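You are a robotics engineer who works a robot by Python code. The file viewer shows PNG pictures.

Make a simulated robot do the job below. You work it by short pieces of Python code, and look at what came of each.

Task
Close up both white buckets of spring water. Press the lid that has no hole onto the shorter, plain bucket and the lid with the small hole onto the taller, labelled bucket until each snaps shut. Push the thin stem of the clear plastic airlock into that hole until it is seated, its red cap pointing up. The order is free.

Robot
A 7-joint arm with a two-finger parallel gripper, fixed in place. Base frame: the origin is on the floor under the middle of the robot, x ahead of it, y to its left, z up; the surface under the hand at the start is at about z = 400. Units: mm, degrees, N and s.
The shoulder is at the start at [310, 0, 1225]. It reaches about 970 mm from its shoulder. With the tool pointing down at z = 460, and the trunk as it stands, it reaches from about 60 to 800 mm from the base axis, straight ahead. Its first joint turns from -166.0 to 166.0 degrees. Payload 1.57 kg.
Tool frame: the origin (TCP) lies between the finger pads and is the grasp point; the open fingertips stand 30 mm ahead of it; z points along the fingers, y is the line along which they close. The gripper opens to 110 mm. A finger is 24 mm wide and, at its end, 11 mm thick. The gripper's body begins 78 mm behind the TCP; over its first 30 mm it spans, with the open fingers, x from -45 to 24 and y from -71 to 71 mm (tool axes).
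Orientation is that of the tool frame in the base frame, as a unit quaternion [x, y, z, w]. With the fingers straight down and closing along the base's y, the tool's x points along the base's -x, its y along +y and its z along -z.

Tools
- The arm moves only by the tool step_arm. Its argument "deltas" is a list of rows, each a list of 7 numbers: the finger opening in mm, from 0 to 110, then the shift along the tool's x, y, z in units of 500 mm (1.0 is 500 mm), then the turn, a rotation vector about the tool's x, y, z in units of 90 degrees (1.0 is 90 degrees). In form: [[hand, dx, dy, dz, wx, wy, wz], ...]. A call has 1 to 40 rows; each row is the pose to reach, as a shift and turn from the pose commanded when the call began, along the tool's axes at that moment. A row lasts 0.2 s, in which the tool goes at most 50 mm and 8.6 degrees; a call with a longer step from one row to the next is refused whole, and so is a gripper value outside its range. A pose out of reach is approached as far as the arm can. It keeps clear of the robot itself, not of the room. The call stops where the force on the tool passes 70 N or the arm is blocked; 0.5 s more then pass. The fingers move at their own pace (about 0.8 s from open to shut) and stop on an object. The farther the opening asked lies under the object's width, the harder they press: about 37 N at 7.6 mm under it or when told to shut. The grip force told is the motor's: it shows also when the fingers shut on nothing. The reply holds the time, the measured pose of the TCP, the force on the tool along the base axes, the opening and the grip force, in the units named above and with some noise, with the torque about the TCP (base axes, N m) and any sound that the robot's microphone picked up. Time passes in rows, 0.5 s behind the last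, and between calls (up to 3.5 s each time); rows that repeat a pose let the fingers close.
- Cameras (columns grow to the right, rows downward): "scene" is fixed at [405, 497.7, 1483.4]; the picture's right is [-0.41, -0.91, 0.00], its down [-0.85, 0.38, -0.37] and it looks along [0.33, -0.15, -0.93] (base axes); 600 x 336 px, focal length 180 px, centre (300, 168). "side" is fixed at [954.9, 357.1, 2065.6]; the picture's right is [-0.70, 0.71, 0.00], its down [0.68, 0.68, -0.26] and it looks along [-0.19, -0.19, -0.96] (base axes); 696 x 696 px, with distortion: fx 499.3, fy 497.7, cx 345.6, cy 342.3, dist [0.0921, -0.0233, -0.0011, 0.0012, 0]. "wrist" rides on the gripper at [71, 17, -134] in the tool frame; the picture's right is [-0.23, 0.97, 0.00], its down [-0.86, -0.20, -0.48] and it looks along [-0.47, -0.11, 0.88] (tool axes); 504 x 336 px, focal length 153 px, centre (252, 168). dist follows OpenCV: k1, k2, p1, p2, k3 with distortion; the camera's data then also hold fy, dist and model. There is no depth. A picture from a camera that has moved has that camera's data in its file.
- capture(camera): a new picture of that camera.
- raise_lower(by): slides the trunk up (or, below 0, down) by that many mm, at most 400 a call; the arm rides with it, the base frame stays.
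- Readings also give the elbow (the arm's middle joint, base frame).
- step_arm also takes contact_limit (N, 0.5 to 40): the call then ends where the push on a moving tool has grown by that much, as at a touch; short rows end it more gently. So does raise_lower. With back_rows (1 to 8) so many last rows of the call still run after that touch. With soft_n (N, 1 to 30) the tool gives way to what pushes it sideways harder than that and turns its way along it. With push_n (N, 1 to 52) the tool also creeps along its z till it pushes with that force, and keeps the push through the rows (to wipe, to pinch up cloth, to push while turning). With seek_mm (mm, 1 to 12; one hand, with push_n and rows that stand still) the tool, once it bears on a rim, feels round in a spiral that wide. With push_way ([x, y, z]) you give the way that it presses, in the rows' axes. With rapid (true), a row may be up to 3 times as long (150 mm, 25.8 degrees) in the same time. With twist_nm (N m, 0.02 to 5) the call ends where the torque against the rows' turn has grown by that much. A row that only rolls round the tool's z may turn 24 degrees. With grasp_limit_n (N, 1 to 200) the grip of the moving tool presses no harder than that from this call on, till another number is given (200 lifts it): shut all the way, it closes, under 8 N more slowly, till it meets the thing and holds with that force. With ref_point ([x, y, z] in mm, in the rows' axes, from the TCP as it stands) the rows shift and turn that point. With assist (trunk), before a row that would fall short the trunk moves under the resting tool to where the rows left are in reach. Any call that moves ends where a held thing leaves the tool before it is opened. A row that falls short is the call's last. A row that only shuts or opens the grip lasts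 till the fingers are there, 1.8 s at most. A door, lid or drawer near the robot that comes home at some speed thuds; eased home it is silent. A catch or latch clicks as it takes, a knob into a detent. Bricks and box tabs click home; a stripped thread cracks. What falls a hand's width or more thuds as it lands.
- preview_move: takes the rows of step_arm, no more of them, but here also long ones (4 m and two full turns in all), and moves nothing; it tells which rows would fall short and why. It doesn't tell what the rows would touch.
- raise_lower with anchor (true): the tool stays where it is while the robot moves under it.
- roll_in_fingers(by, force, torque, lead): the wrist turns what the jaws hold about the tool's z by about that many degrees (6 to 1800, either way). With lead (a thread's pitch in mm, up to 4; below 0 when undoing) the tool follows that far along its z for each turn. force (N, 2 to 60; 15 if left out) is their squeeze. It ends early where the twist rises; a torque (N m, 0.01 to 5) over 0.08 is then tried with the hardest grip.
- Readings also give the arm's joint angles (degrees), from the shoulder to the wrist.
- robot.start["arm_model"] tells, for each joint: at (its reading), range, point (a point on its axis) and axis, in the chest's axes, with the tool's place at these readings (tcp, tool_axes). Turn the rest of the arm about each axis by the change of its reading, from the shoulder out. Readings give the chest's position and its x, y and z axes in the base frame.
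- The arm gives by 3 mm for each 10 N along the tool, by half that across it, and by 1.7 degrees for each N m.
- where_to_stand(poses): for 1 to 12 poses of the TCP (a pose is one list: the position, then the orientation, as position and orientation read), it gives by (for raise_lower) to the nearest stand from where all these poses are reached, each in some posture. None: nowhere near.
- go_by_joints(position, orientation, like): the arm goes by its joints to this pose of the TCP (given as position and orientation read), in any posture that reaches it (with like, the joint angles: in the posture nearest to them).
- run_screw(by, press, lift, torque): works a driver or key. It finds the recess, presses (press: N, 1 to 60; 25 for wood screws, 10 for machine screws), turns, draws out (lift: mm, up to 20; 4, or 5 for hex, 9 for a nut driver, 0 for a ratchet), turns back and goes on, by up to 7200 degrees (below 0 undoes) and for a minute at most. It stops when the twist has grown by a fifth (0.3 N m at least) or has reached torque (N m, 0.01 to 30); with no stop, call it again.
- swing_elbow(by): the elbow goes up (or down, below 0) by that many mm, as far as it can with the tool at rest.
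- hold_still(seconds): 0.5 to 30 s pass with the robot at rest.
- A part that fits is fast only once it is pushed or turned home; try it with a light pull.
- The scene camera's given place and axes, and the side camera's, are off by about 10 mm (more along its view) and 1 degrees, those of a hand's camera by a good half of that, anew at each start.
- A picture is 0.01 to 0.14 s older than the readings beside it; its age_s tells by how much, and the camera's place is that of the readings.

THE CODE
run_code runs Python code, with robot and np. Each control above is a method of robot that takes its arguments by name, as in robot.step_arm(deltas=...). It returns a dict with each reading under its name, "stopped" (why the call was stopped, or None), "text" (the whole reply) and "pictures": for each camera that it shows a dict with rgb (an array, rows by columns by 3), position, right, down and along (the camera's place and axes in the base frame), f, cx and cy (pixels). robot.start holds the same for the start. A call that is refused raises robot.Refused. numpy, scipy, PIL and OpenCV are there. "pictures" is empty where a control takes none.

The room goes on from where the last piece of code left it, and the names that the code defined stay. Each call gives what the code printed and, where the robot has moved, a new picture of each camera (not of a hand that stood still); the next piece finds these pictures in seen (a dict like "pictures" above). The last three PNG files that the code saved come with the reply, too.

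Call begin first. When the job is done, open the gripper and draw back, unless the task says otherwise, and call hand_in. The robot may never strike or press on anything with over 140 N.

Request:
begin()

```text
The code runs in /workdir/runs/start0.
time_s: 0.0
position: [654.2, 234.8, 1226.6]
orientation: [0.0, 1.0, 0.0, 0.0]
wrist_force: [0.4, 0.2, -0.1]
wrist_torque: [-0.01, -0.04, 0.03]
finger_gap: 109.9
finger_force: 0.0
joint angles: [20.2, 109.3, -65.8, 108.8, -63.1, 105.0, -83.6]
elbow: [656.6, -87.2, 1365.9]
trunk travel left (down, up): [-400.0, 210.0]
chest position: [310.7, -0.1, 1223.3]
chest axes: [[1.0, -0.0002, -0.0007], [0.0002, 1.0, -0.0003], [0.0007, 0.0003, 1.0]]
at 0 s; pictures: scene, wrist, side
```

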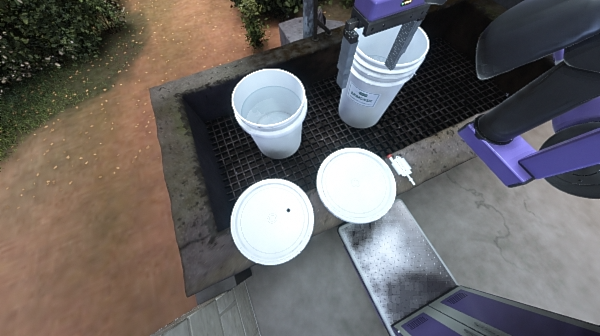

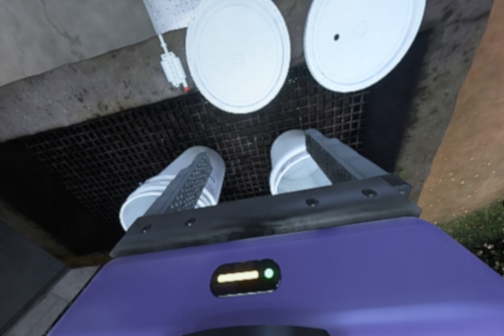

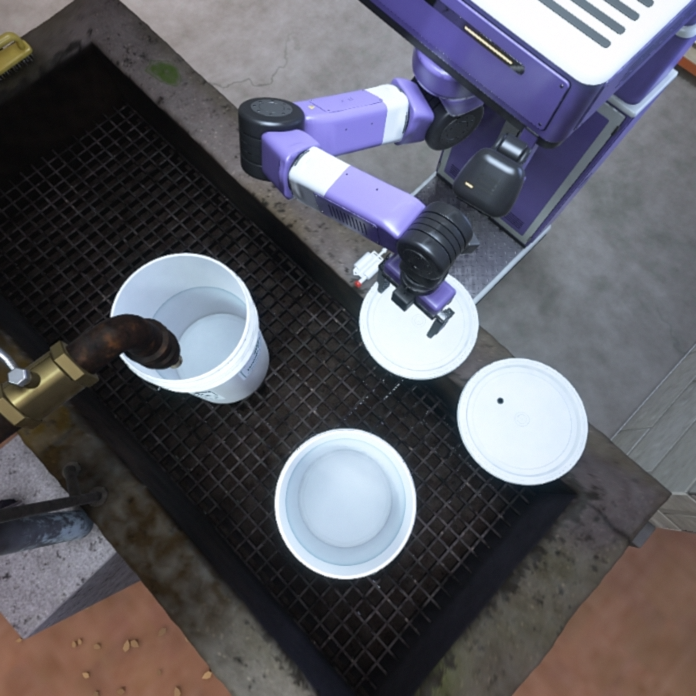

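```python
import cv2, numpy as np
from PIL import Image
print(robot.start.keys())
for k,v in robot.start['pictures'].items():
    print(k,{a:b for a,b in v.items() if a!='rgb'})
print(robot.start['arm_model'])
def up(p,name,s=2,box=None):
    im=p['rgb'] if isinstance(p,dict) else p
    if box: im=im[box[1]:box[3],box[0]:box[2]]
    Image.fromarray(cv2.resize(np.ascontiguousarray(im),None,fx=s,fy=s,interpolation=cv2.INTER_CUBIC)).save(name)
P0=robot.start['pictures']
up(P0['scene'],'a.png',4,(200,0,500,290))
up(P0['side'],'b.png',2)
up(P0['wrist'],'c.png',3)
```

```text
dict_keys(['stopped', 'text', 'time_s', 'position', 'orientation', 'wrist_force', 'wrist_torque', 'finger_gap', 'finger_force', 'joint angles', 'elbow', 'trunk travel left (down, up)', 'chest position', 'chest axes', 'pictures', 'arm_model'])
scene {'position': array([ 405. ,  497.7, 1483.4]), 'right': array([-0.4107, -0.9118,  0.    ]), 'down': array([-0.848 ,  0.382 , -0.3674]), 'along': array([ 0.3349, -0.1509, -0.9301]), 'f': 180.2, 'cx': 300.0, 'cy': 168.0, 'age_s': 0.094}
wrist {'position': array([ 584.4,  250.6, 1359.8]), 'right': array([ 2.263e-01,  9.741e-01, -4.000e-04]), 'down': array([ 0.8556, -0.1986,  0.478 ]), 'along': array([ 0.4655, -0.1085, -0.8784]), 'f': 153.1, 'cx': 252.0, 'cy': 168.0, 'age_s': 0.087}
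side {'position': array([ 954.9,  357.1, 2065.6]), 'right': array([-0.7043,  0.7099,  0.    ]), 'down': array([ 0.6847,  0.6793, -0.2642]), 'along': array([-0.1875, -0.1861, -0.9645]), 'f': 499.3, 'cx': 345.6, 'cy': 342.3, 'fy': 497.7, 'dist': array([ 0.0921, -0.0233, -0.0011,  0.0012,  0.    ]), 'model': 'radial', 'age_s': 0.102}
{'at': [20.16, 109.32, -65.84, 108.75, -63.06, 105.01, -83.63], 'range': [[-164.0, 164.0], [-84.0, 124.0], [-147.0, 147.0], [2.0, 147.0], [-164.0, 164.0], [-115.0, 115.0], [-172.0, 172.0]], 'point': [[-0.9, -0.4, 101.0], [-0.8, -0.4, 1.0], [100.6, -37.6, 38.9], [344.3, -90.2, 142.1], [366.8, 13.1, 186.9], [342.0, 233.9, 246.6], [342.0, 234.0, 176.6]], 'axis': [[0.0007, 0.0003, -1.0], [-0.3446, -0.9388, -0.0005], [0.8856, -0.3253, 0.3314], [-0.425, -0.2805, 0.8606], [-0.1076, 0.9597, 0.2596], [-0.9938, -0.1113, -0.0006], [0.0005, 0.0007, -1.0]], 'slides': [False, False, False, False, False, False, False], 'tcp': [342.1, 234.1, 3.6], 'tool_axes': [[-1.0, -0.0003, -0.0005], [-0.0003, 1.0, 0.0007], [0.0005, 0.0007, -1.0]]}
at 0 s; pictures: a.png, b.png, c.png
```

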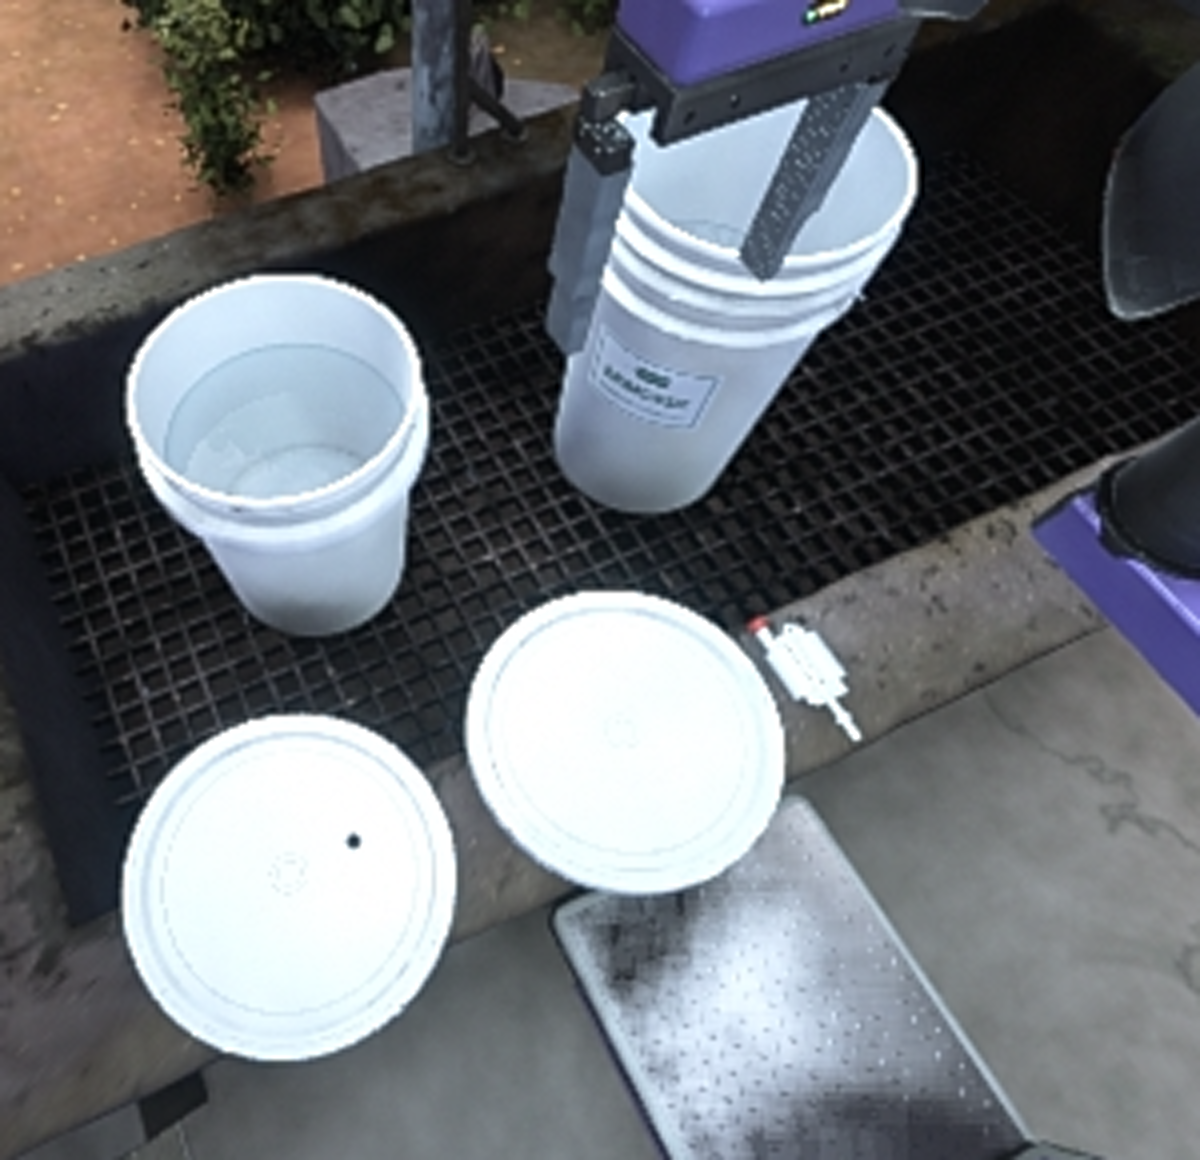

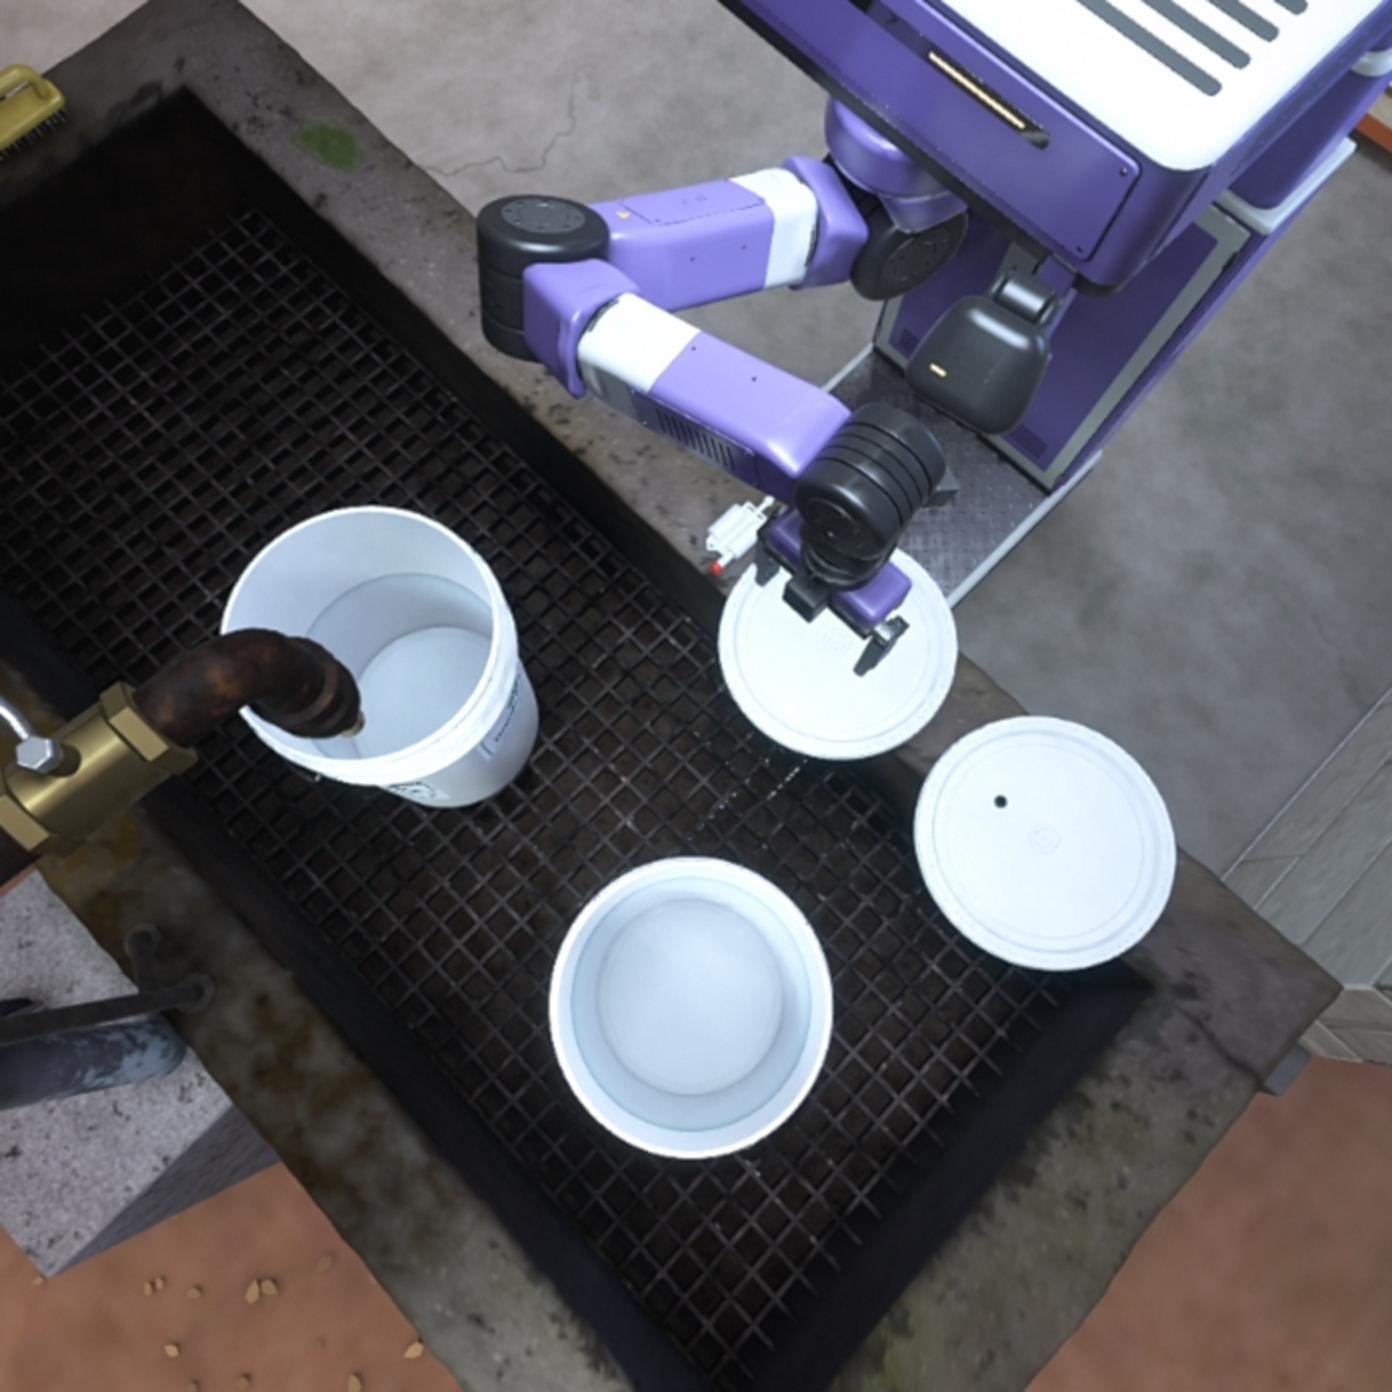

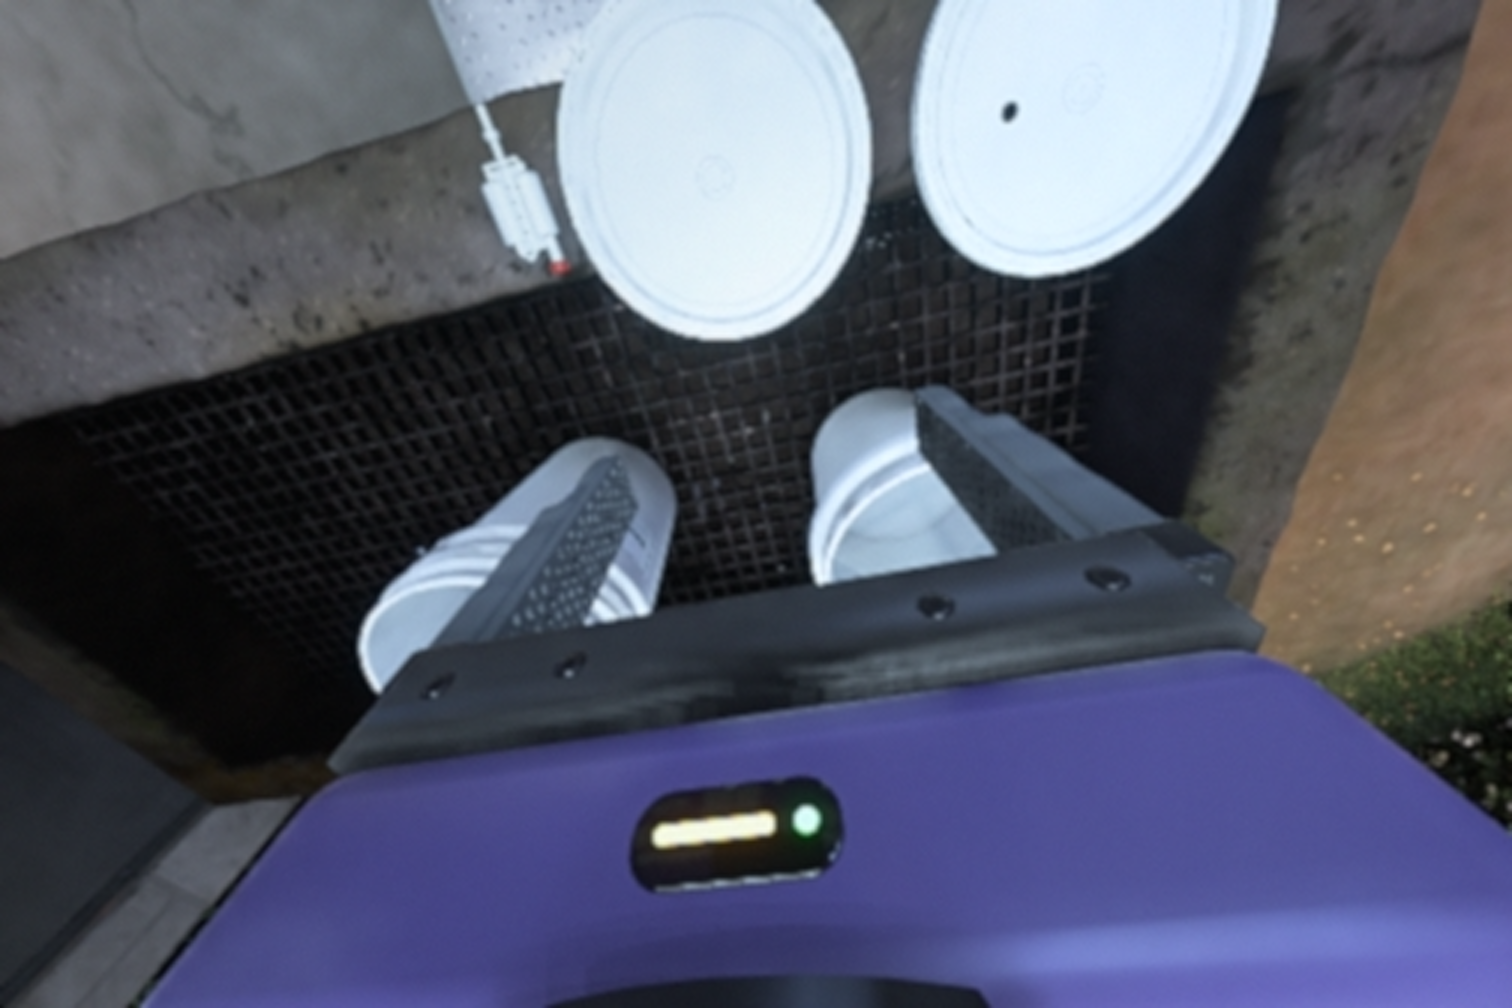

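```python
from scipy.spatial.transform import Rotation as Rot
from scipy.optimize import least_squares
def ray(p,u,v):
    if 'dist' in p:
        K=np.array([[p['f'],0,p['cx']],[0,p['fy'],p['cy']],[0,0,1.]])
        x,y=cv2.undistortPoints(np.array([[[u,v]]],float),K,np.array(p['dist'],float))[0,0]
    else:
        x=(u-p['cx'])/p['f']; y=(v-p['cy'])/p['f']
    d=np.array(p['right'])*x+np.array(p['down'])*y+np.array(p['along'])
    return np.array(p['position'],float), d/np.linalg.norm(d)
def proj(p,X):
    X=np.atleast_2d(np.array(X,float))-np.array(p['position'])
    z=X@p['along']; x=X@p['right']/z; y=X@p['down']/z
    if 'dist' in p:
        k1,k2,p1,p2,k3=p['dist']; r2=x*x+y*y; s=1+k1*r2+k2*r2*r2+k3*r2**3
        x,y=x*s+2*p1*x*y+p2*(r2+2*x*x), y*s+p1*(r2+2*y*y)+2*p2*x*y
        return np.c_[x*p['f']+p['cx'],y*p['fy']+p['cy']]
    return np.c_[x*p['f']+p['cx'],y*p['f']+p['cy']]
def onz(p,u,v,z):
    o,d=ray(p,u,v); return o+d*(z-o[2])/d[2]
def tri(obs):
    A=np.zeros((3,3));b=np.zeros(3)
    for p,u,v in obs:
        o,d=ray(p,u,v); M=np.eye(3)-np.outer(d,d); A+=M;b+=M@o
    X=np.linalg.solve(A,b)
    return X.round(1),[np.round(proj(p,X)[0]-[u,v],1) for p,u,v in obs]
sc,sd,wr=P0['scene'],P0['side'],P0['wrist']
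print('hole',tri([(sc,200+353/4,841/4),(sd,500.3,400.5),(wr,1010/3,111/3)]))
print('lidH c',tri([(sc,200+288/4,873/4),(sd,522,419),(wr,1084/3,86/3)]))
print('lidP c',tri([(sc,200+620/4,730/4),(sd,419,320),(wr,714/3,175/3)]))
print('cap',tri([(sc,200+757/4,625/4),(sd,358,284),(wr,560/3,267/3)]))
print('stem tip',tri([(sc,200+857/4,738/4),(wr,480/3,106/3)]))
```

```text
hole (array([525.3, 503.5, 787.1]), [array([-2.6, -1.3]), array([ 4.8, -2.3]), array([-5. ,  3.1])])
lidH c (array([523.1, 570.6, 787.8]), [array([-2.7, -1.4]), array([ 4.8, -2.7]), array([-5.4,  3.6])])
lidP c (array([511.1, 211.9, 779.3]), [array([-1.7,  0.1]), array([ 4.3, -0.9]), array([-3.3,  3.6])])
cap (array([552.1,  16.8, 771.7]), [array([-2.3,  0.9]), array([ 2.8, -1.1]), array([-2.9,  2.8])])
stem tip (array([407.3,  27.4, 821. ]), [array([-2.1, -0.3]), array([-2.9, -1.9])])
at 0 s; pictures: none, as the robot has not moved
```

```python
print('short rim',tri([(sc,200+275/4,390/4),(sd,345.5,503.5)]))
print('short bottom',tri([(sc,200+315/4,560/4),(sd,345.5,497.5)]))
print('tall rim',tri([(sc,200+765/4,175/4),(sd,182,319)]))
for z in (1000,1200,1400,1500,1600,1700): print(z,onz(sd,175,362,z).round(),onz(sd,125,328,z).round(),onz(sd,30,390,z).round())
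state={'r':robot.start}
def pose():
    r=state['r']; return np.array(r['position'],float),Rot.from_quat(r['orientation'])
cmd={'p':pose()[0],'R':pose()[1],'g':110.}
def show(r):
    print('t',r.get('time_s'),'p',r['position'],'q',r['orientation'],'F',r['wrist_force'],'T',r['wrist_torque'],'gap',r['finger_gap'],r['finger_force'],'stop',r['stopped'])
    print('   J',r['joint angles'],'elbow',r['elbow'],'trunk',r['trunk travel left (down, up)'])
def rows_to(p1,R1,g=None,step=40,rstep=7,p0=None,R0=None,hold=0):
    if p0 is None: p0,R0=cmd['p'],cmd['R']
    if g is None: g=cmd['g']
    dp=R0.inv().apply(np.array(p1,float)-p0); rv=(R0.inv()*R1).as_rotvec(degrees=True)
    n=int(max(1,np.ceil(np.linalg.norm(dp)/step),np.ceil(np.linalg.norm(rv)/rstep)))
    rows=[[float(g)]+list(dp*k/n/500)+list(rv*k/n/90) for k in range(1,n+1)]
    return rows+[rows[-1]]*hold
def Rtool(z,y):
    z=np.array(z,float);z/=np.linalg.norm(z);y=np.array(y,float);y-=z*(y@z);y/=np.linalg.norm(y)
    return Rot.from_matrix(np.c_[np.cross(y,z),y,z])
r=robot.preview_move(deltas=rows_to([654,234,1300],cmd['R']))
print(r['text'])
```

```text
short rim (array([991.4, 389.3, 859.7]), [array([-1. ,  0.1]), array([-1.1, -1.8])])
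short bottom (array([990.4, 387.1, 493.8]), [array([-1. ,  0.2]), array([-1.1, -1.8])])
tall rim (array([ 960.8, -173. ,  956.8]), [array([-2.4,  0.4]), array([-0.6, -3.9])])
1000 [1040.  -80. 1000.] [1066. -215. 1000.] [1288. -244. 1000.]
1200 [1024.    2. 1200.] [1045. -108. 1200.] [1225. -132. 1200.]
1400 [1008.   84. 1400.] [1024.   -0. 1400.] [1163.  -19. 1400.]
1500 [1000.  125. 1500.] [1014.   53. 1500.] [1131.   38. 1500.]
1600 [ 992.  166. 1600.] [1003.  107. 1600.] [1100.   94. 1600.]
1700 [ 984.  207. 1700.] [ 993.  161. 1700.] [1069.  151. 1700.]
every row is in reach
at 0 s; pictures: scene, wrist, side
```

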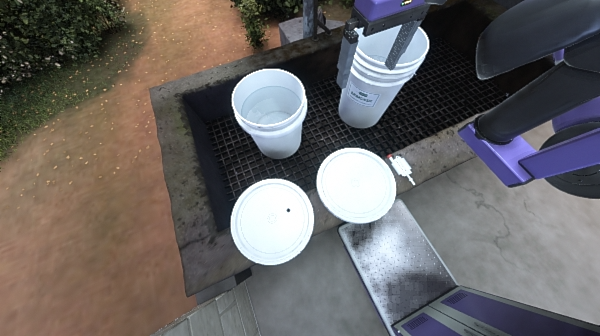

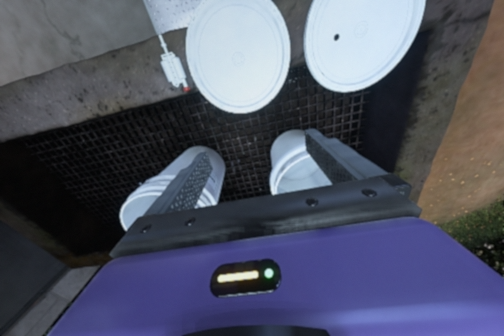

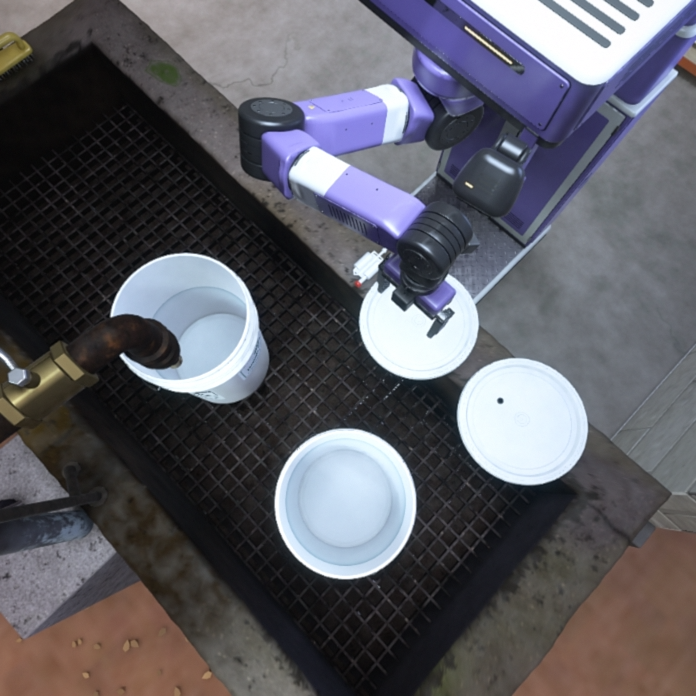

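```python
views=[]
def rec(r):
    state['r']=r
    return r
def sync():
    cmd['p'],cmd['R']=pose()
def move(p1,R1=None,g=None,step=40,rstep=7,hold=1,quiet=False,**kw):
    if R1 is None: R1=cmd['R']
    rows=rows_to(p1,R1,g,step,rstep,hold=hold)
    assert len(rows)<=40,len(rows)
    r=rec(robot.step_arm(deltas=rows,**kw))
    if g is not None: cmd['g']=g
    p,R=pose()
    err=np.linalg.norm(p-p1); re=(R.inv()*R1).magnitude()*57.3
    if r['stopped'] or err>12 or re>4:
        sync(); print('!! ',r['text'])
    else:
        cmd['p']=np.array(p1,float);cmd['R']=R1
    if not quiet: show(r); print('   err',(p-p1).round(1),round(re,2))
    return r
def snap(tag=''):
    out={}
    for c in ('wrist','scene','side'):
        r=robot.capture(camera=c); out[c]=r['pictures'][c]
    out['p'],out['R']=pose(); out['tag']=tag; out['gap']=state['r']['finger_gap']
    views.append(out); return out
Rdown=Rtool([0,0,-1],[0,1,0])
def Rpy(pitch,yaw=0,roll=0):
    # pitch: from straight down toward heading 'yaw'
    return Rot.from_euler('z',yaw,degrees=True)*Rot.from_euler('y',-pitch,degrees=True)*Rdown*Rot.from_euler('z',roll,degrees=True)
r=robot.capture(camera='wrist'); print(r.keys()); print(r['text'])
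v=snap('start')
print(robot.preview_move(deltas=rows_to([720,200,1250],Rpy(70,-10)))['text'])
```

```text
dict_keys(['stopped', 'text', 'taken', 'pictures'])
taken
would fall short: row 7, 8, 9, 10, 11 (row 7: the arm would meet the robot's body; short by 4.0 mm and 3.0 degrees; the last pose is in reach with the trunk moved by 50.0 mm; with assist the robot looks for a place from which the rows are in reach)
at 0 s; pictures: scene, wrist, side
```

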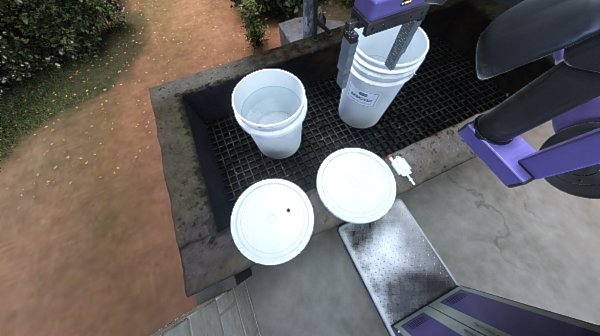

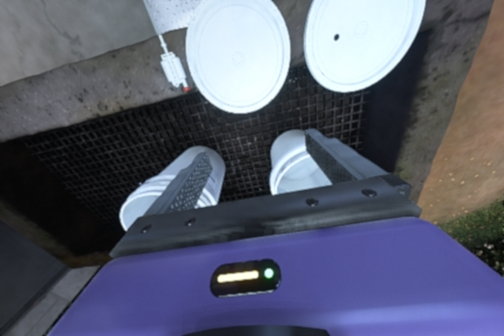

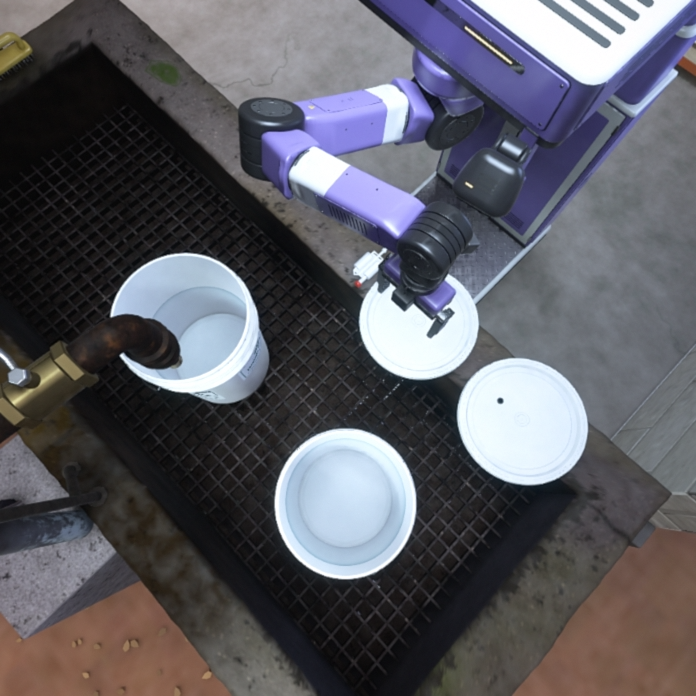

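```python
t=robot.preview_move(deltas=rows_to([810,250,1220],Rpy(50,0)))['text'];print(t)
if t.startswith('every'):
    move([810,250,1220],Rpy(50,0))
    v=snap('tilt50'); up(v['wrist'],'a.png',3)
```

```text
every row is in reach
t 2.9 p [809.2, 249.2, 1219.3] q [0.0, 0.907, -0.001, 0.421] F [0.0, 0.0, 0.4] T [0.02, -0.02, 0.03] gap 109.9 0.0 stop None
   J [20.7, 111.6, -79.0, 120.0, -115.2, 97.2, -81.7] elbow [653.1, -89.9, 1369.6] trunk [-400.0, 210.0]
   err [-0.8 -0.8 -0.7] 0.23
at 3 s; pictures: scene, wrist, side, a.png
```

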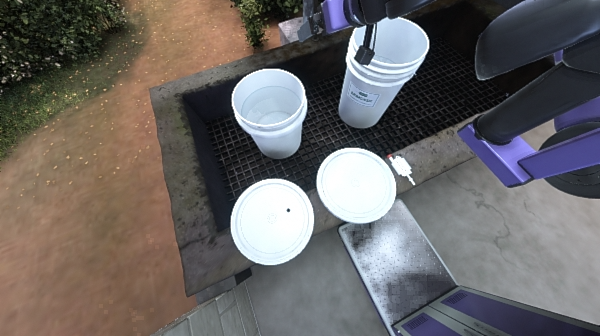

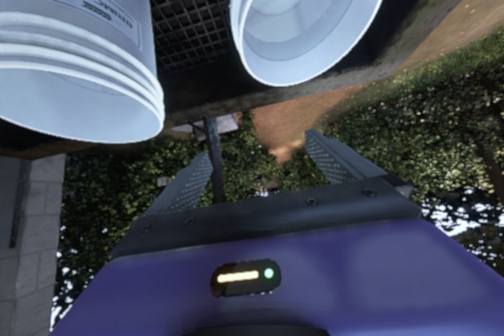

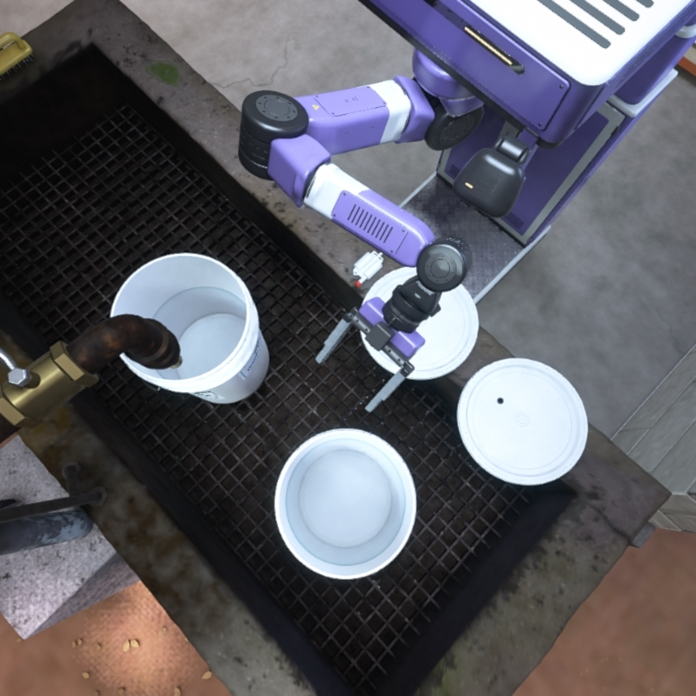

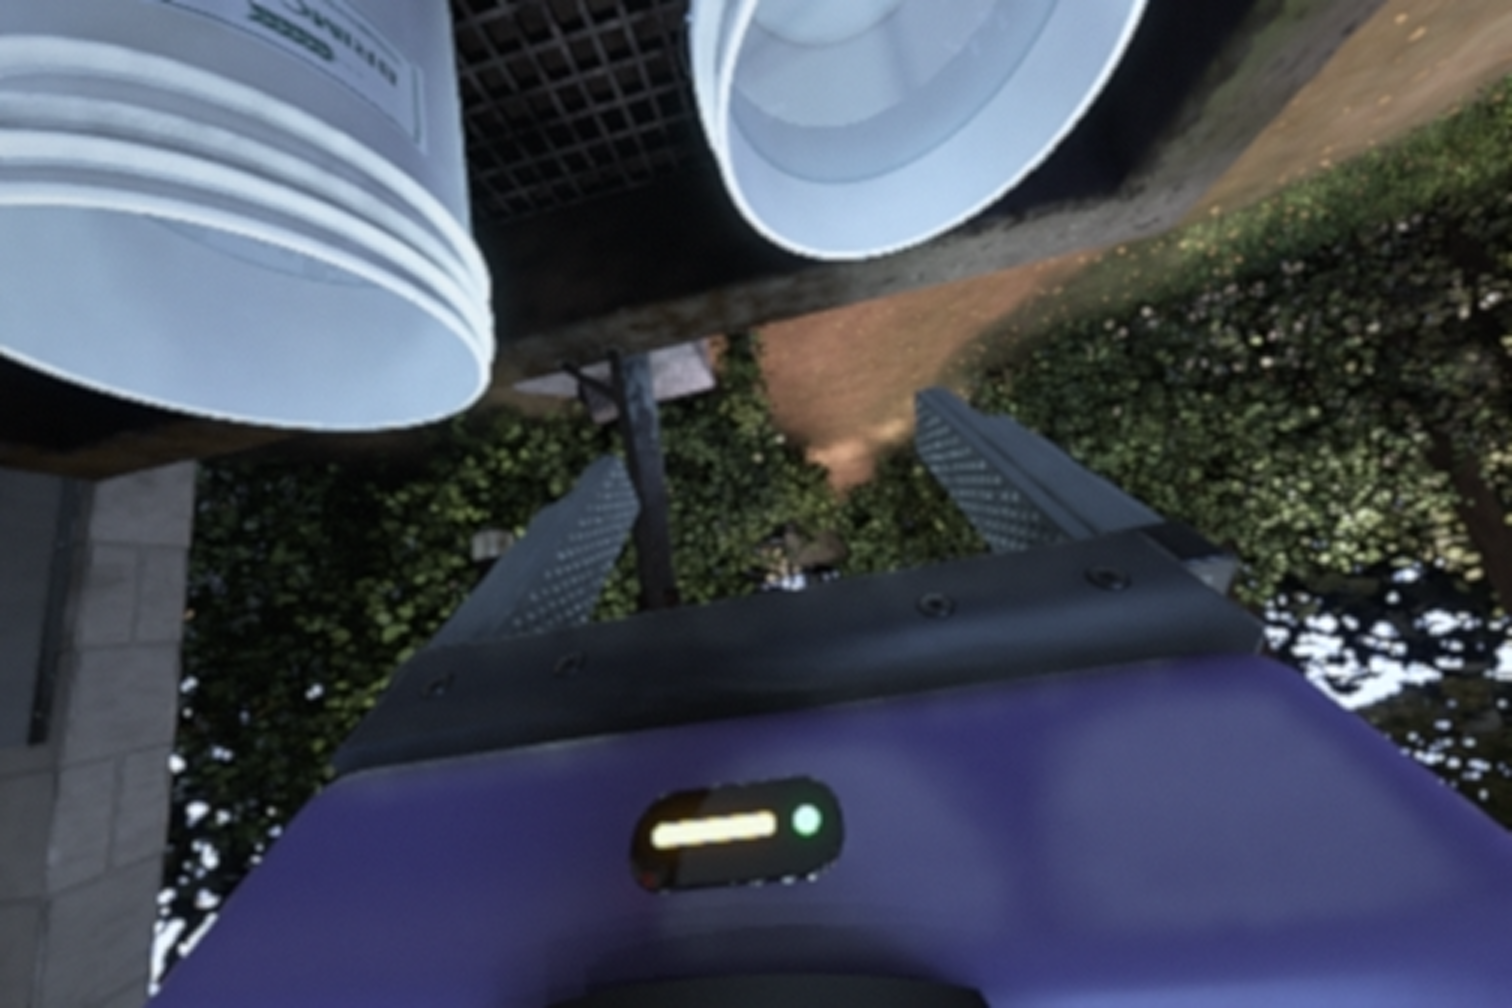

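```python
t=robot.preview_move(deltas=rows_to([830,270,1240],Rpy(60,0,90)))['text'];print(t)
if t.startswith('every'):
    move([830,270,1240],Rpy(60,0,90))
    v=snap('tilt60r90'); up(v['wrist'],'a.png',3)
```

```text
every row is in reach
t 6.2 p [829.0, 268.5, 1239.5] q [0.612, 0.614, 0.352, 0.353] F [-0.1, -0.4, -0.3] T [0.01, 0.01, 0.03] gap 109.9 0.1 stop None
   J [16.2, 104.9, -77.5, 119.3, -130.5, 104.7, 4.8] elbow [671.4, -68.1, 1332.9] trunk [-400.0, 210.0]
   err [-1.  -1.5 -0.5] 0.27
at 6 s; pictures: scene, wrist, side, a.png
```

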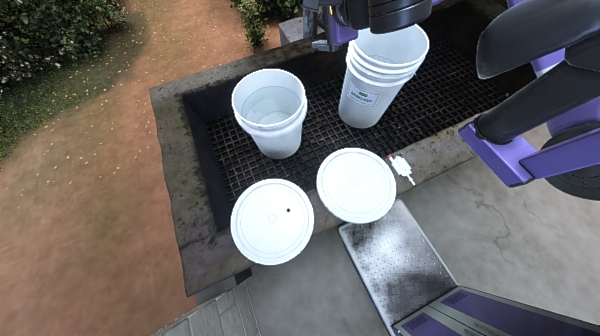

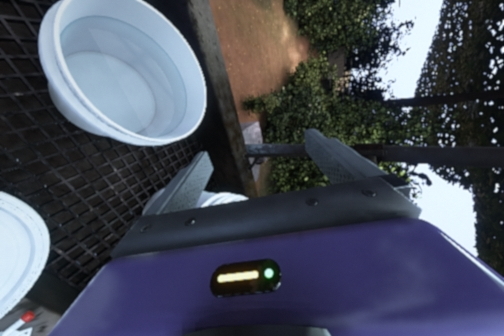

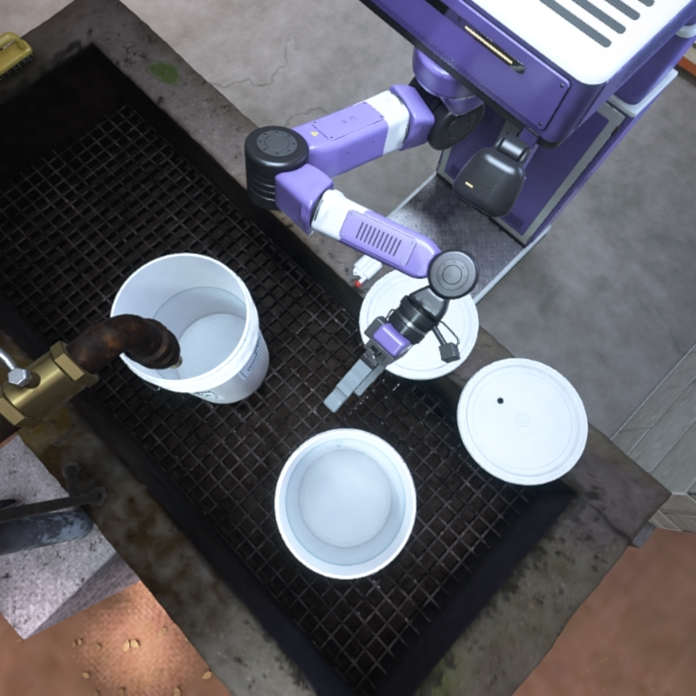

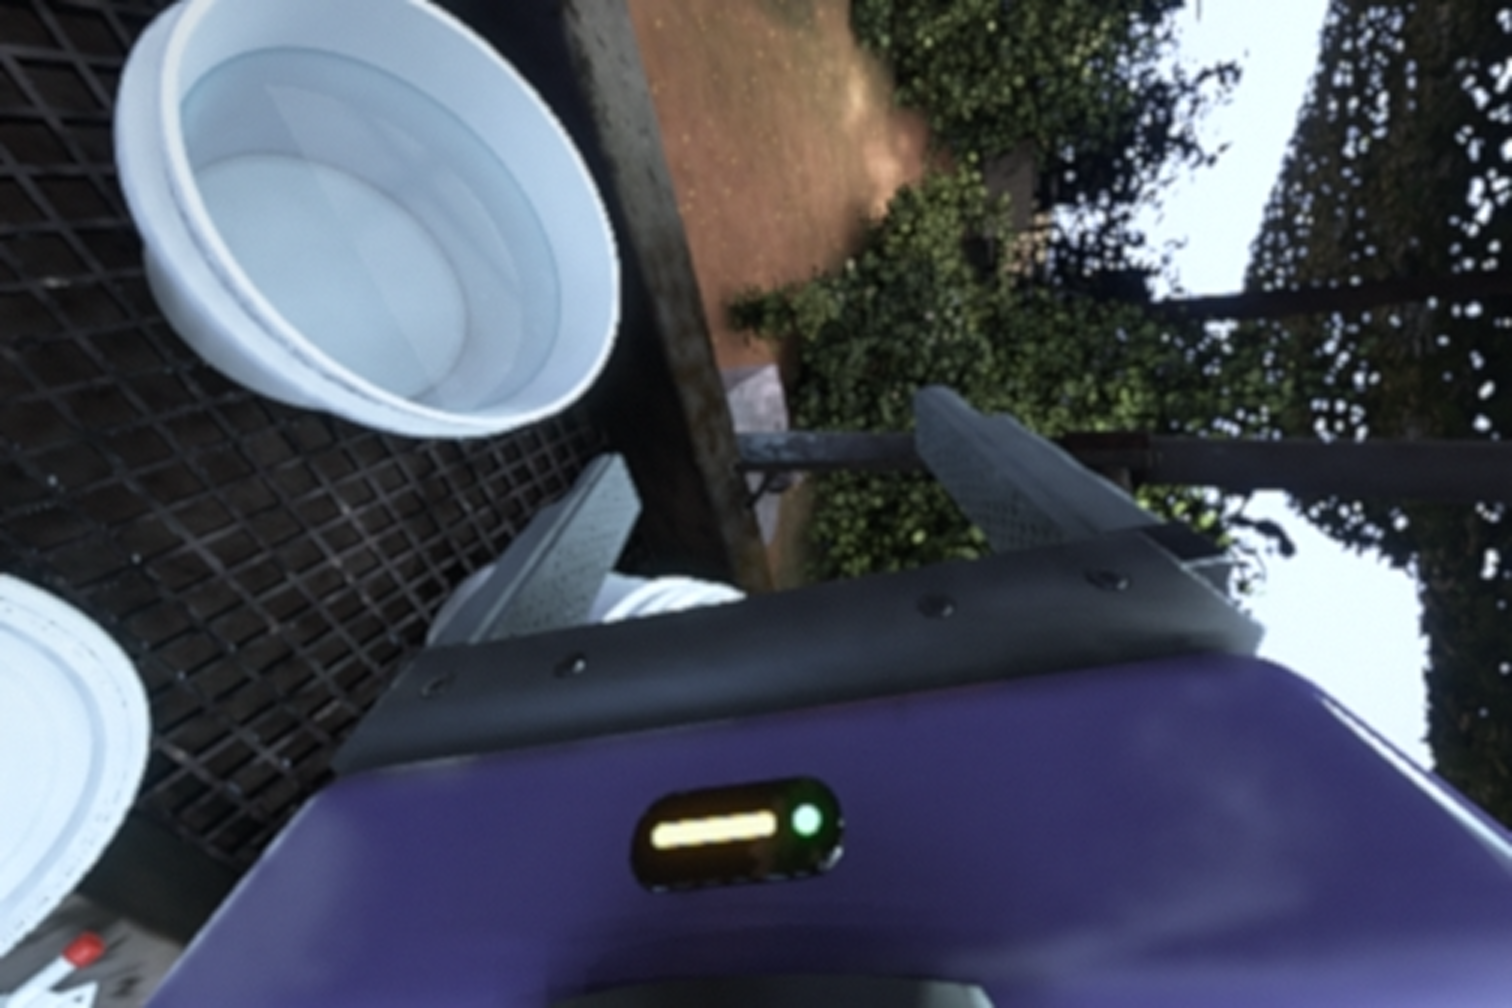

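```python
for p,R in [([800,200,1200],Rpy(55,-35,90)),([820,160,1190],Rpy(55,-35,90)),([820,120,1170],Rpy(55,-35,90))]:
    print(robot.preview_move(deltas=rows_to(p,R))['text'])
```

```text
every row is in reach
every row is in reach
every row is in reach
at 6 s; pictures: scene, wrist, side
```

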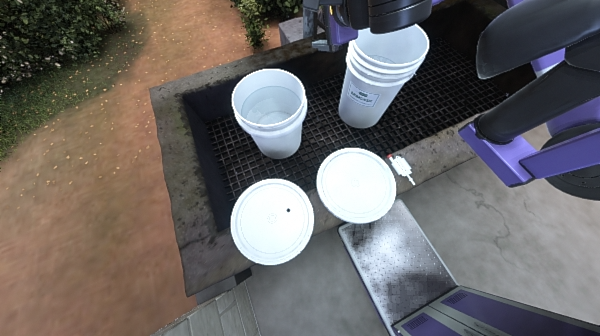

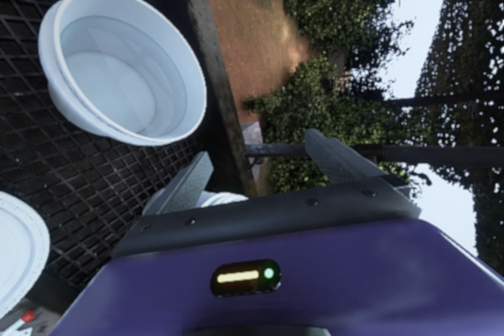

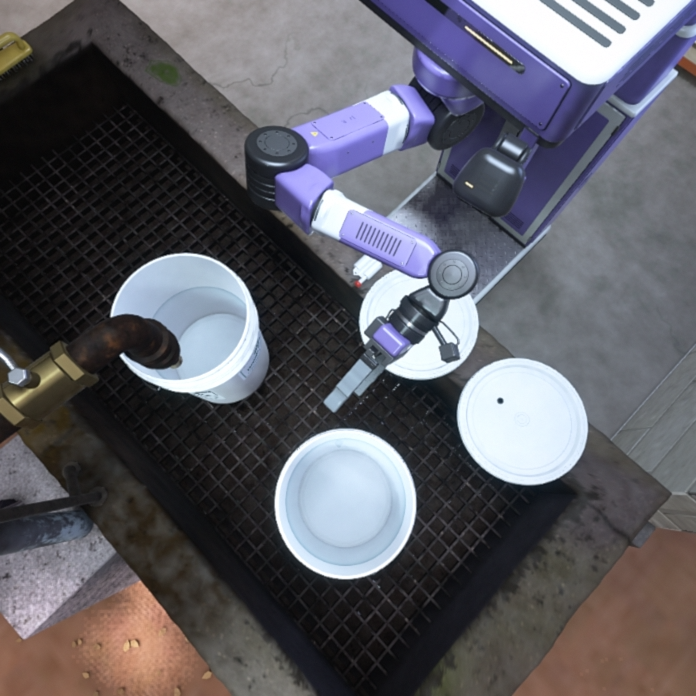

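```python
move([800,200,1200],Rpy(55,-35,90))
v=snap('look tap'); up(v['wrist'],'a.png',3)
```

```text
t 7.9 p [797.8, 200.5, 1200.3] q [0.787, 0.409, 0.212, 0.41] F [-0.3, 0.5, -0.2] T [0.01, 0.0, 0.02] gap 109.9 0.2 stop None
   J [10.0, 117.2, -92.9, 112.2, -106.3, 115.6, 38.7] elbow [652.6, -23.0, 1397.4] trunk [-400.0, 210.0]
   err [-2.2  0.5  0.3] 0.16
at 8 s; pictures: scene, wrist, side, a.png
```

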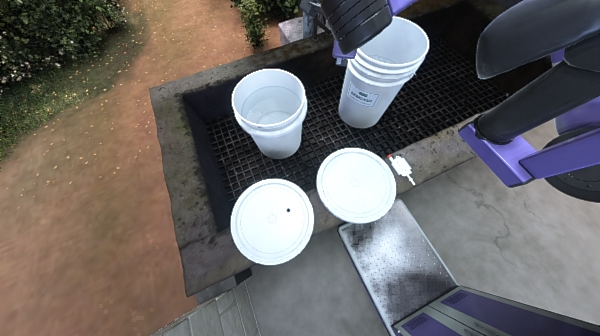

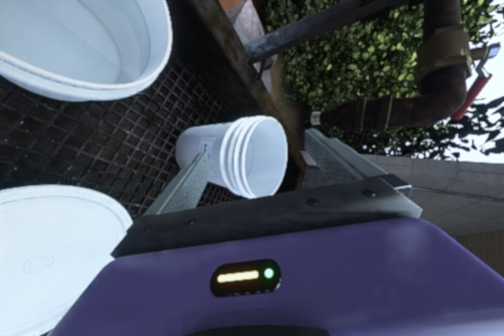

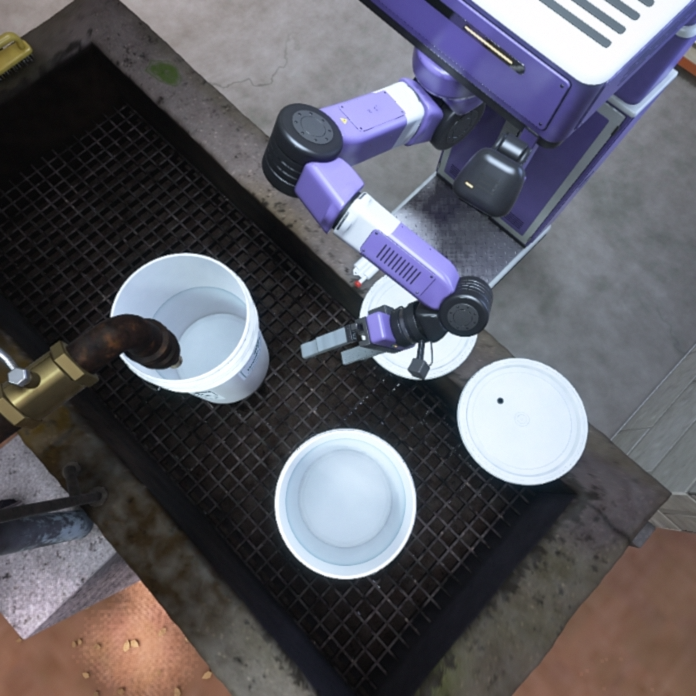

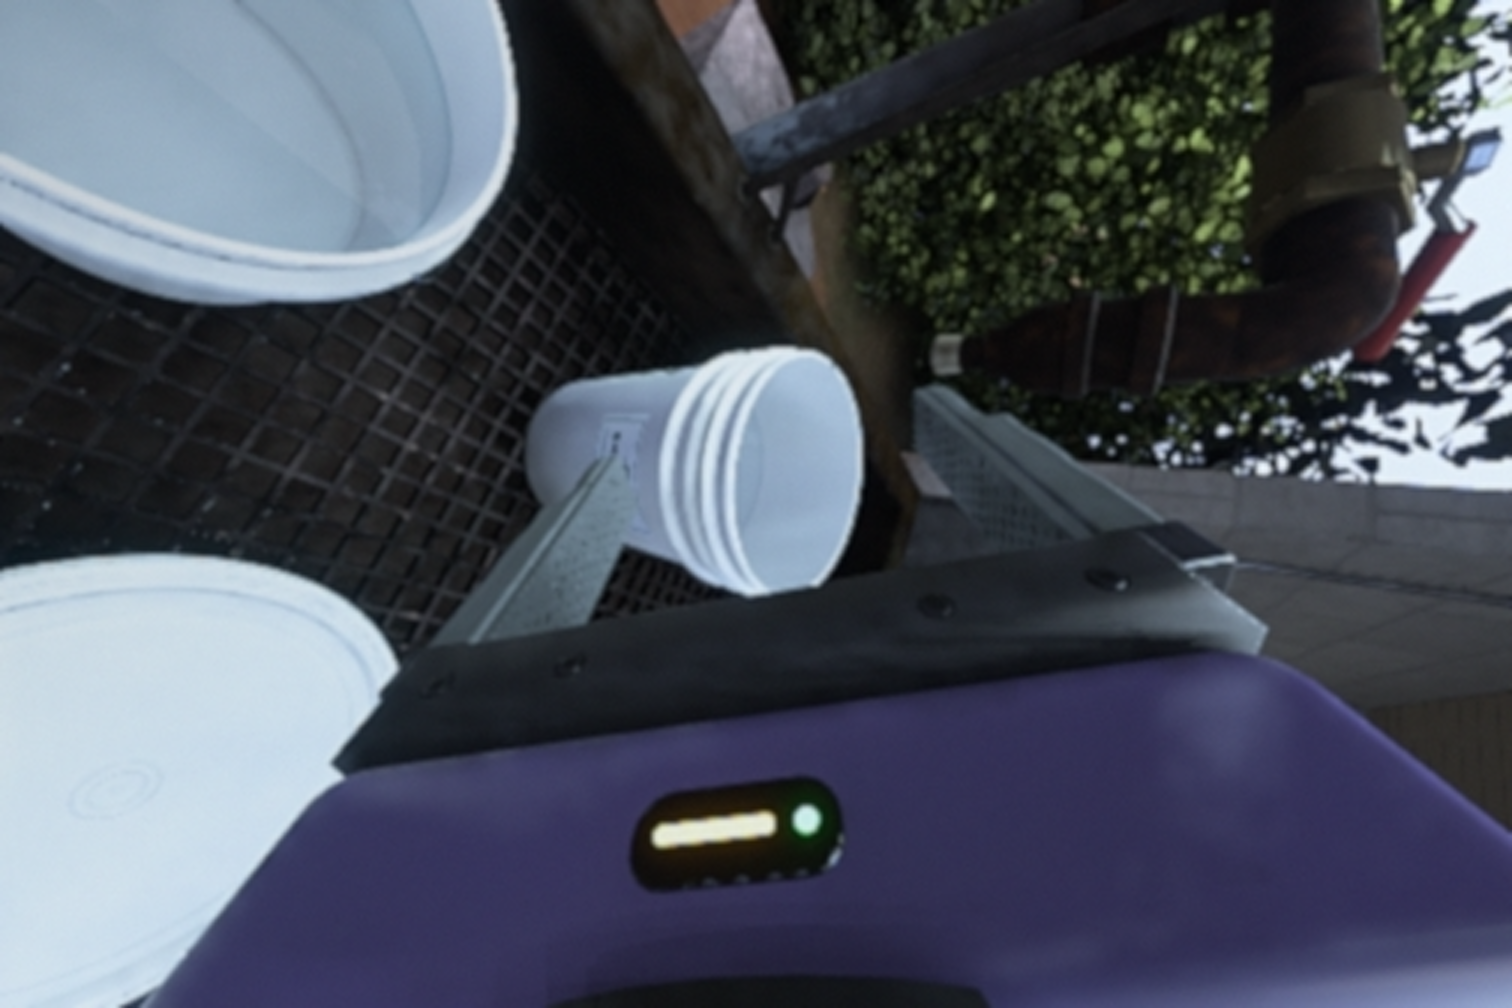

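```python
w=views[-1]['wrist']
print('nozzle',tri([(w,935/3,355/3),(sd,177,364)]))
print('elbow',tri([(w,1335/3,305/3),(sd,118,333)]))
print('valve',tri([(w,1335/3,165/3),(sd,35,390)]))
print('valve nut',tri([(w,1485/3,152/3),(sd,18,377)]))
```

```text
nozzle (array([1026.7,   -5.7, 1167.3]), [array([0. , 0.1]), array([-0. ,  0.1])])
elbow (array([1038.5,   -6.6, 1387.4]), [array([0.2, 1.3]), array([-0.2,  1.6])])
valve (array([1162.7,  -16.8, 1391.1]), [array([0.1, 1.6]), array([0.1, 2.1])])
valve nut (array([1148.9,  -15.1, 1446.3]), [array([0. , 0.5]), array([-0. ,  0.6])])
at 8 s; pictures: none, as the robot has not moved
```

```python
def pv(p,R,**k):
    return robot.preview_move(deltas=rows_to(p,R,**k))['text']
def go(p,R=None,g=None,**k):
    if R is None: R=cmd['R']
    t=pv(p,R)
    if not t.startswith('every'):
        print('PREVIEW',p,t); raise RuntimeError('not reachable')
    return move(p,R,g,**k)
go([640,200,1080],Rpy(0,0,90))
v=snap('down r90'); up(v['wrist'],'a.png',3)
go([560,60,950],Rpy(0,0,0))
v=snap('airlock r0'); up(v['wrist'],'b.png',3)
```

```text
t 10.5 p [638.6, 200.2, 1082.3] q [0.707, 0.707, 0.0, -0.002] F [0.7, -0.2, -0.7] T [0.0, 0.01, 0.05] gap 109.9 0.1 stop None
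   J [27.1, 97.8, -77.3, 125.8, -76.1, 95.3, 10.3] elbow [661.7, -139.5, 1281.5] trunk [-400.0, 210.0]
   err [-1.4  0.2  2.3] 0.23
PREVIEW [560, 60, 950] would fall short: row 11, 12, 13 (row 11: joint 4 at its end (1 is at the shoulder); short by 14.0 mm and 6.0 degrees; the last pose is in reach with the trunk moved by 100.0 mm; with assist the robot looks for a place from which the rows are in reach)
Traceback (most recent call last):
  File "code10", line 12, in <module>
    go([560,60,950],Rpy(0,0,0))
    ~~^^^^^^^^^^^^^^^^^^^^^^^^^
  File "code10", line 8, in go
    print('PREVIEW',p,t); raise RuntimeError('not reachable')
                          ^^^^^^^^^^^^^^^^^^^^^^^^^^^^^^^^^^^
RuntimeError: not reachable
at 11 s; pictures: scene, wrist, side, a.png
```

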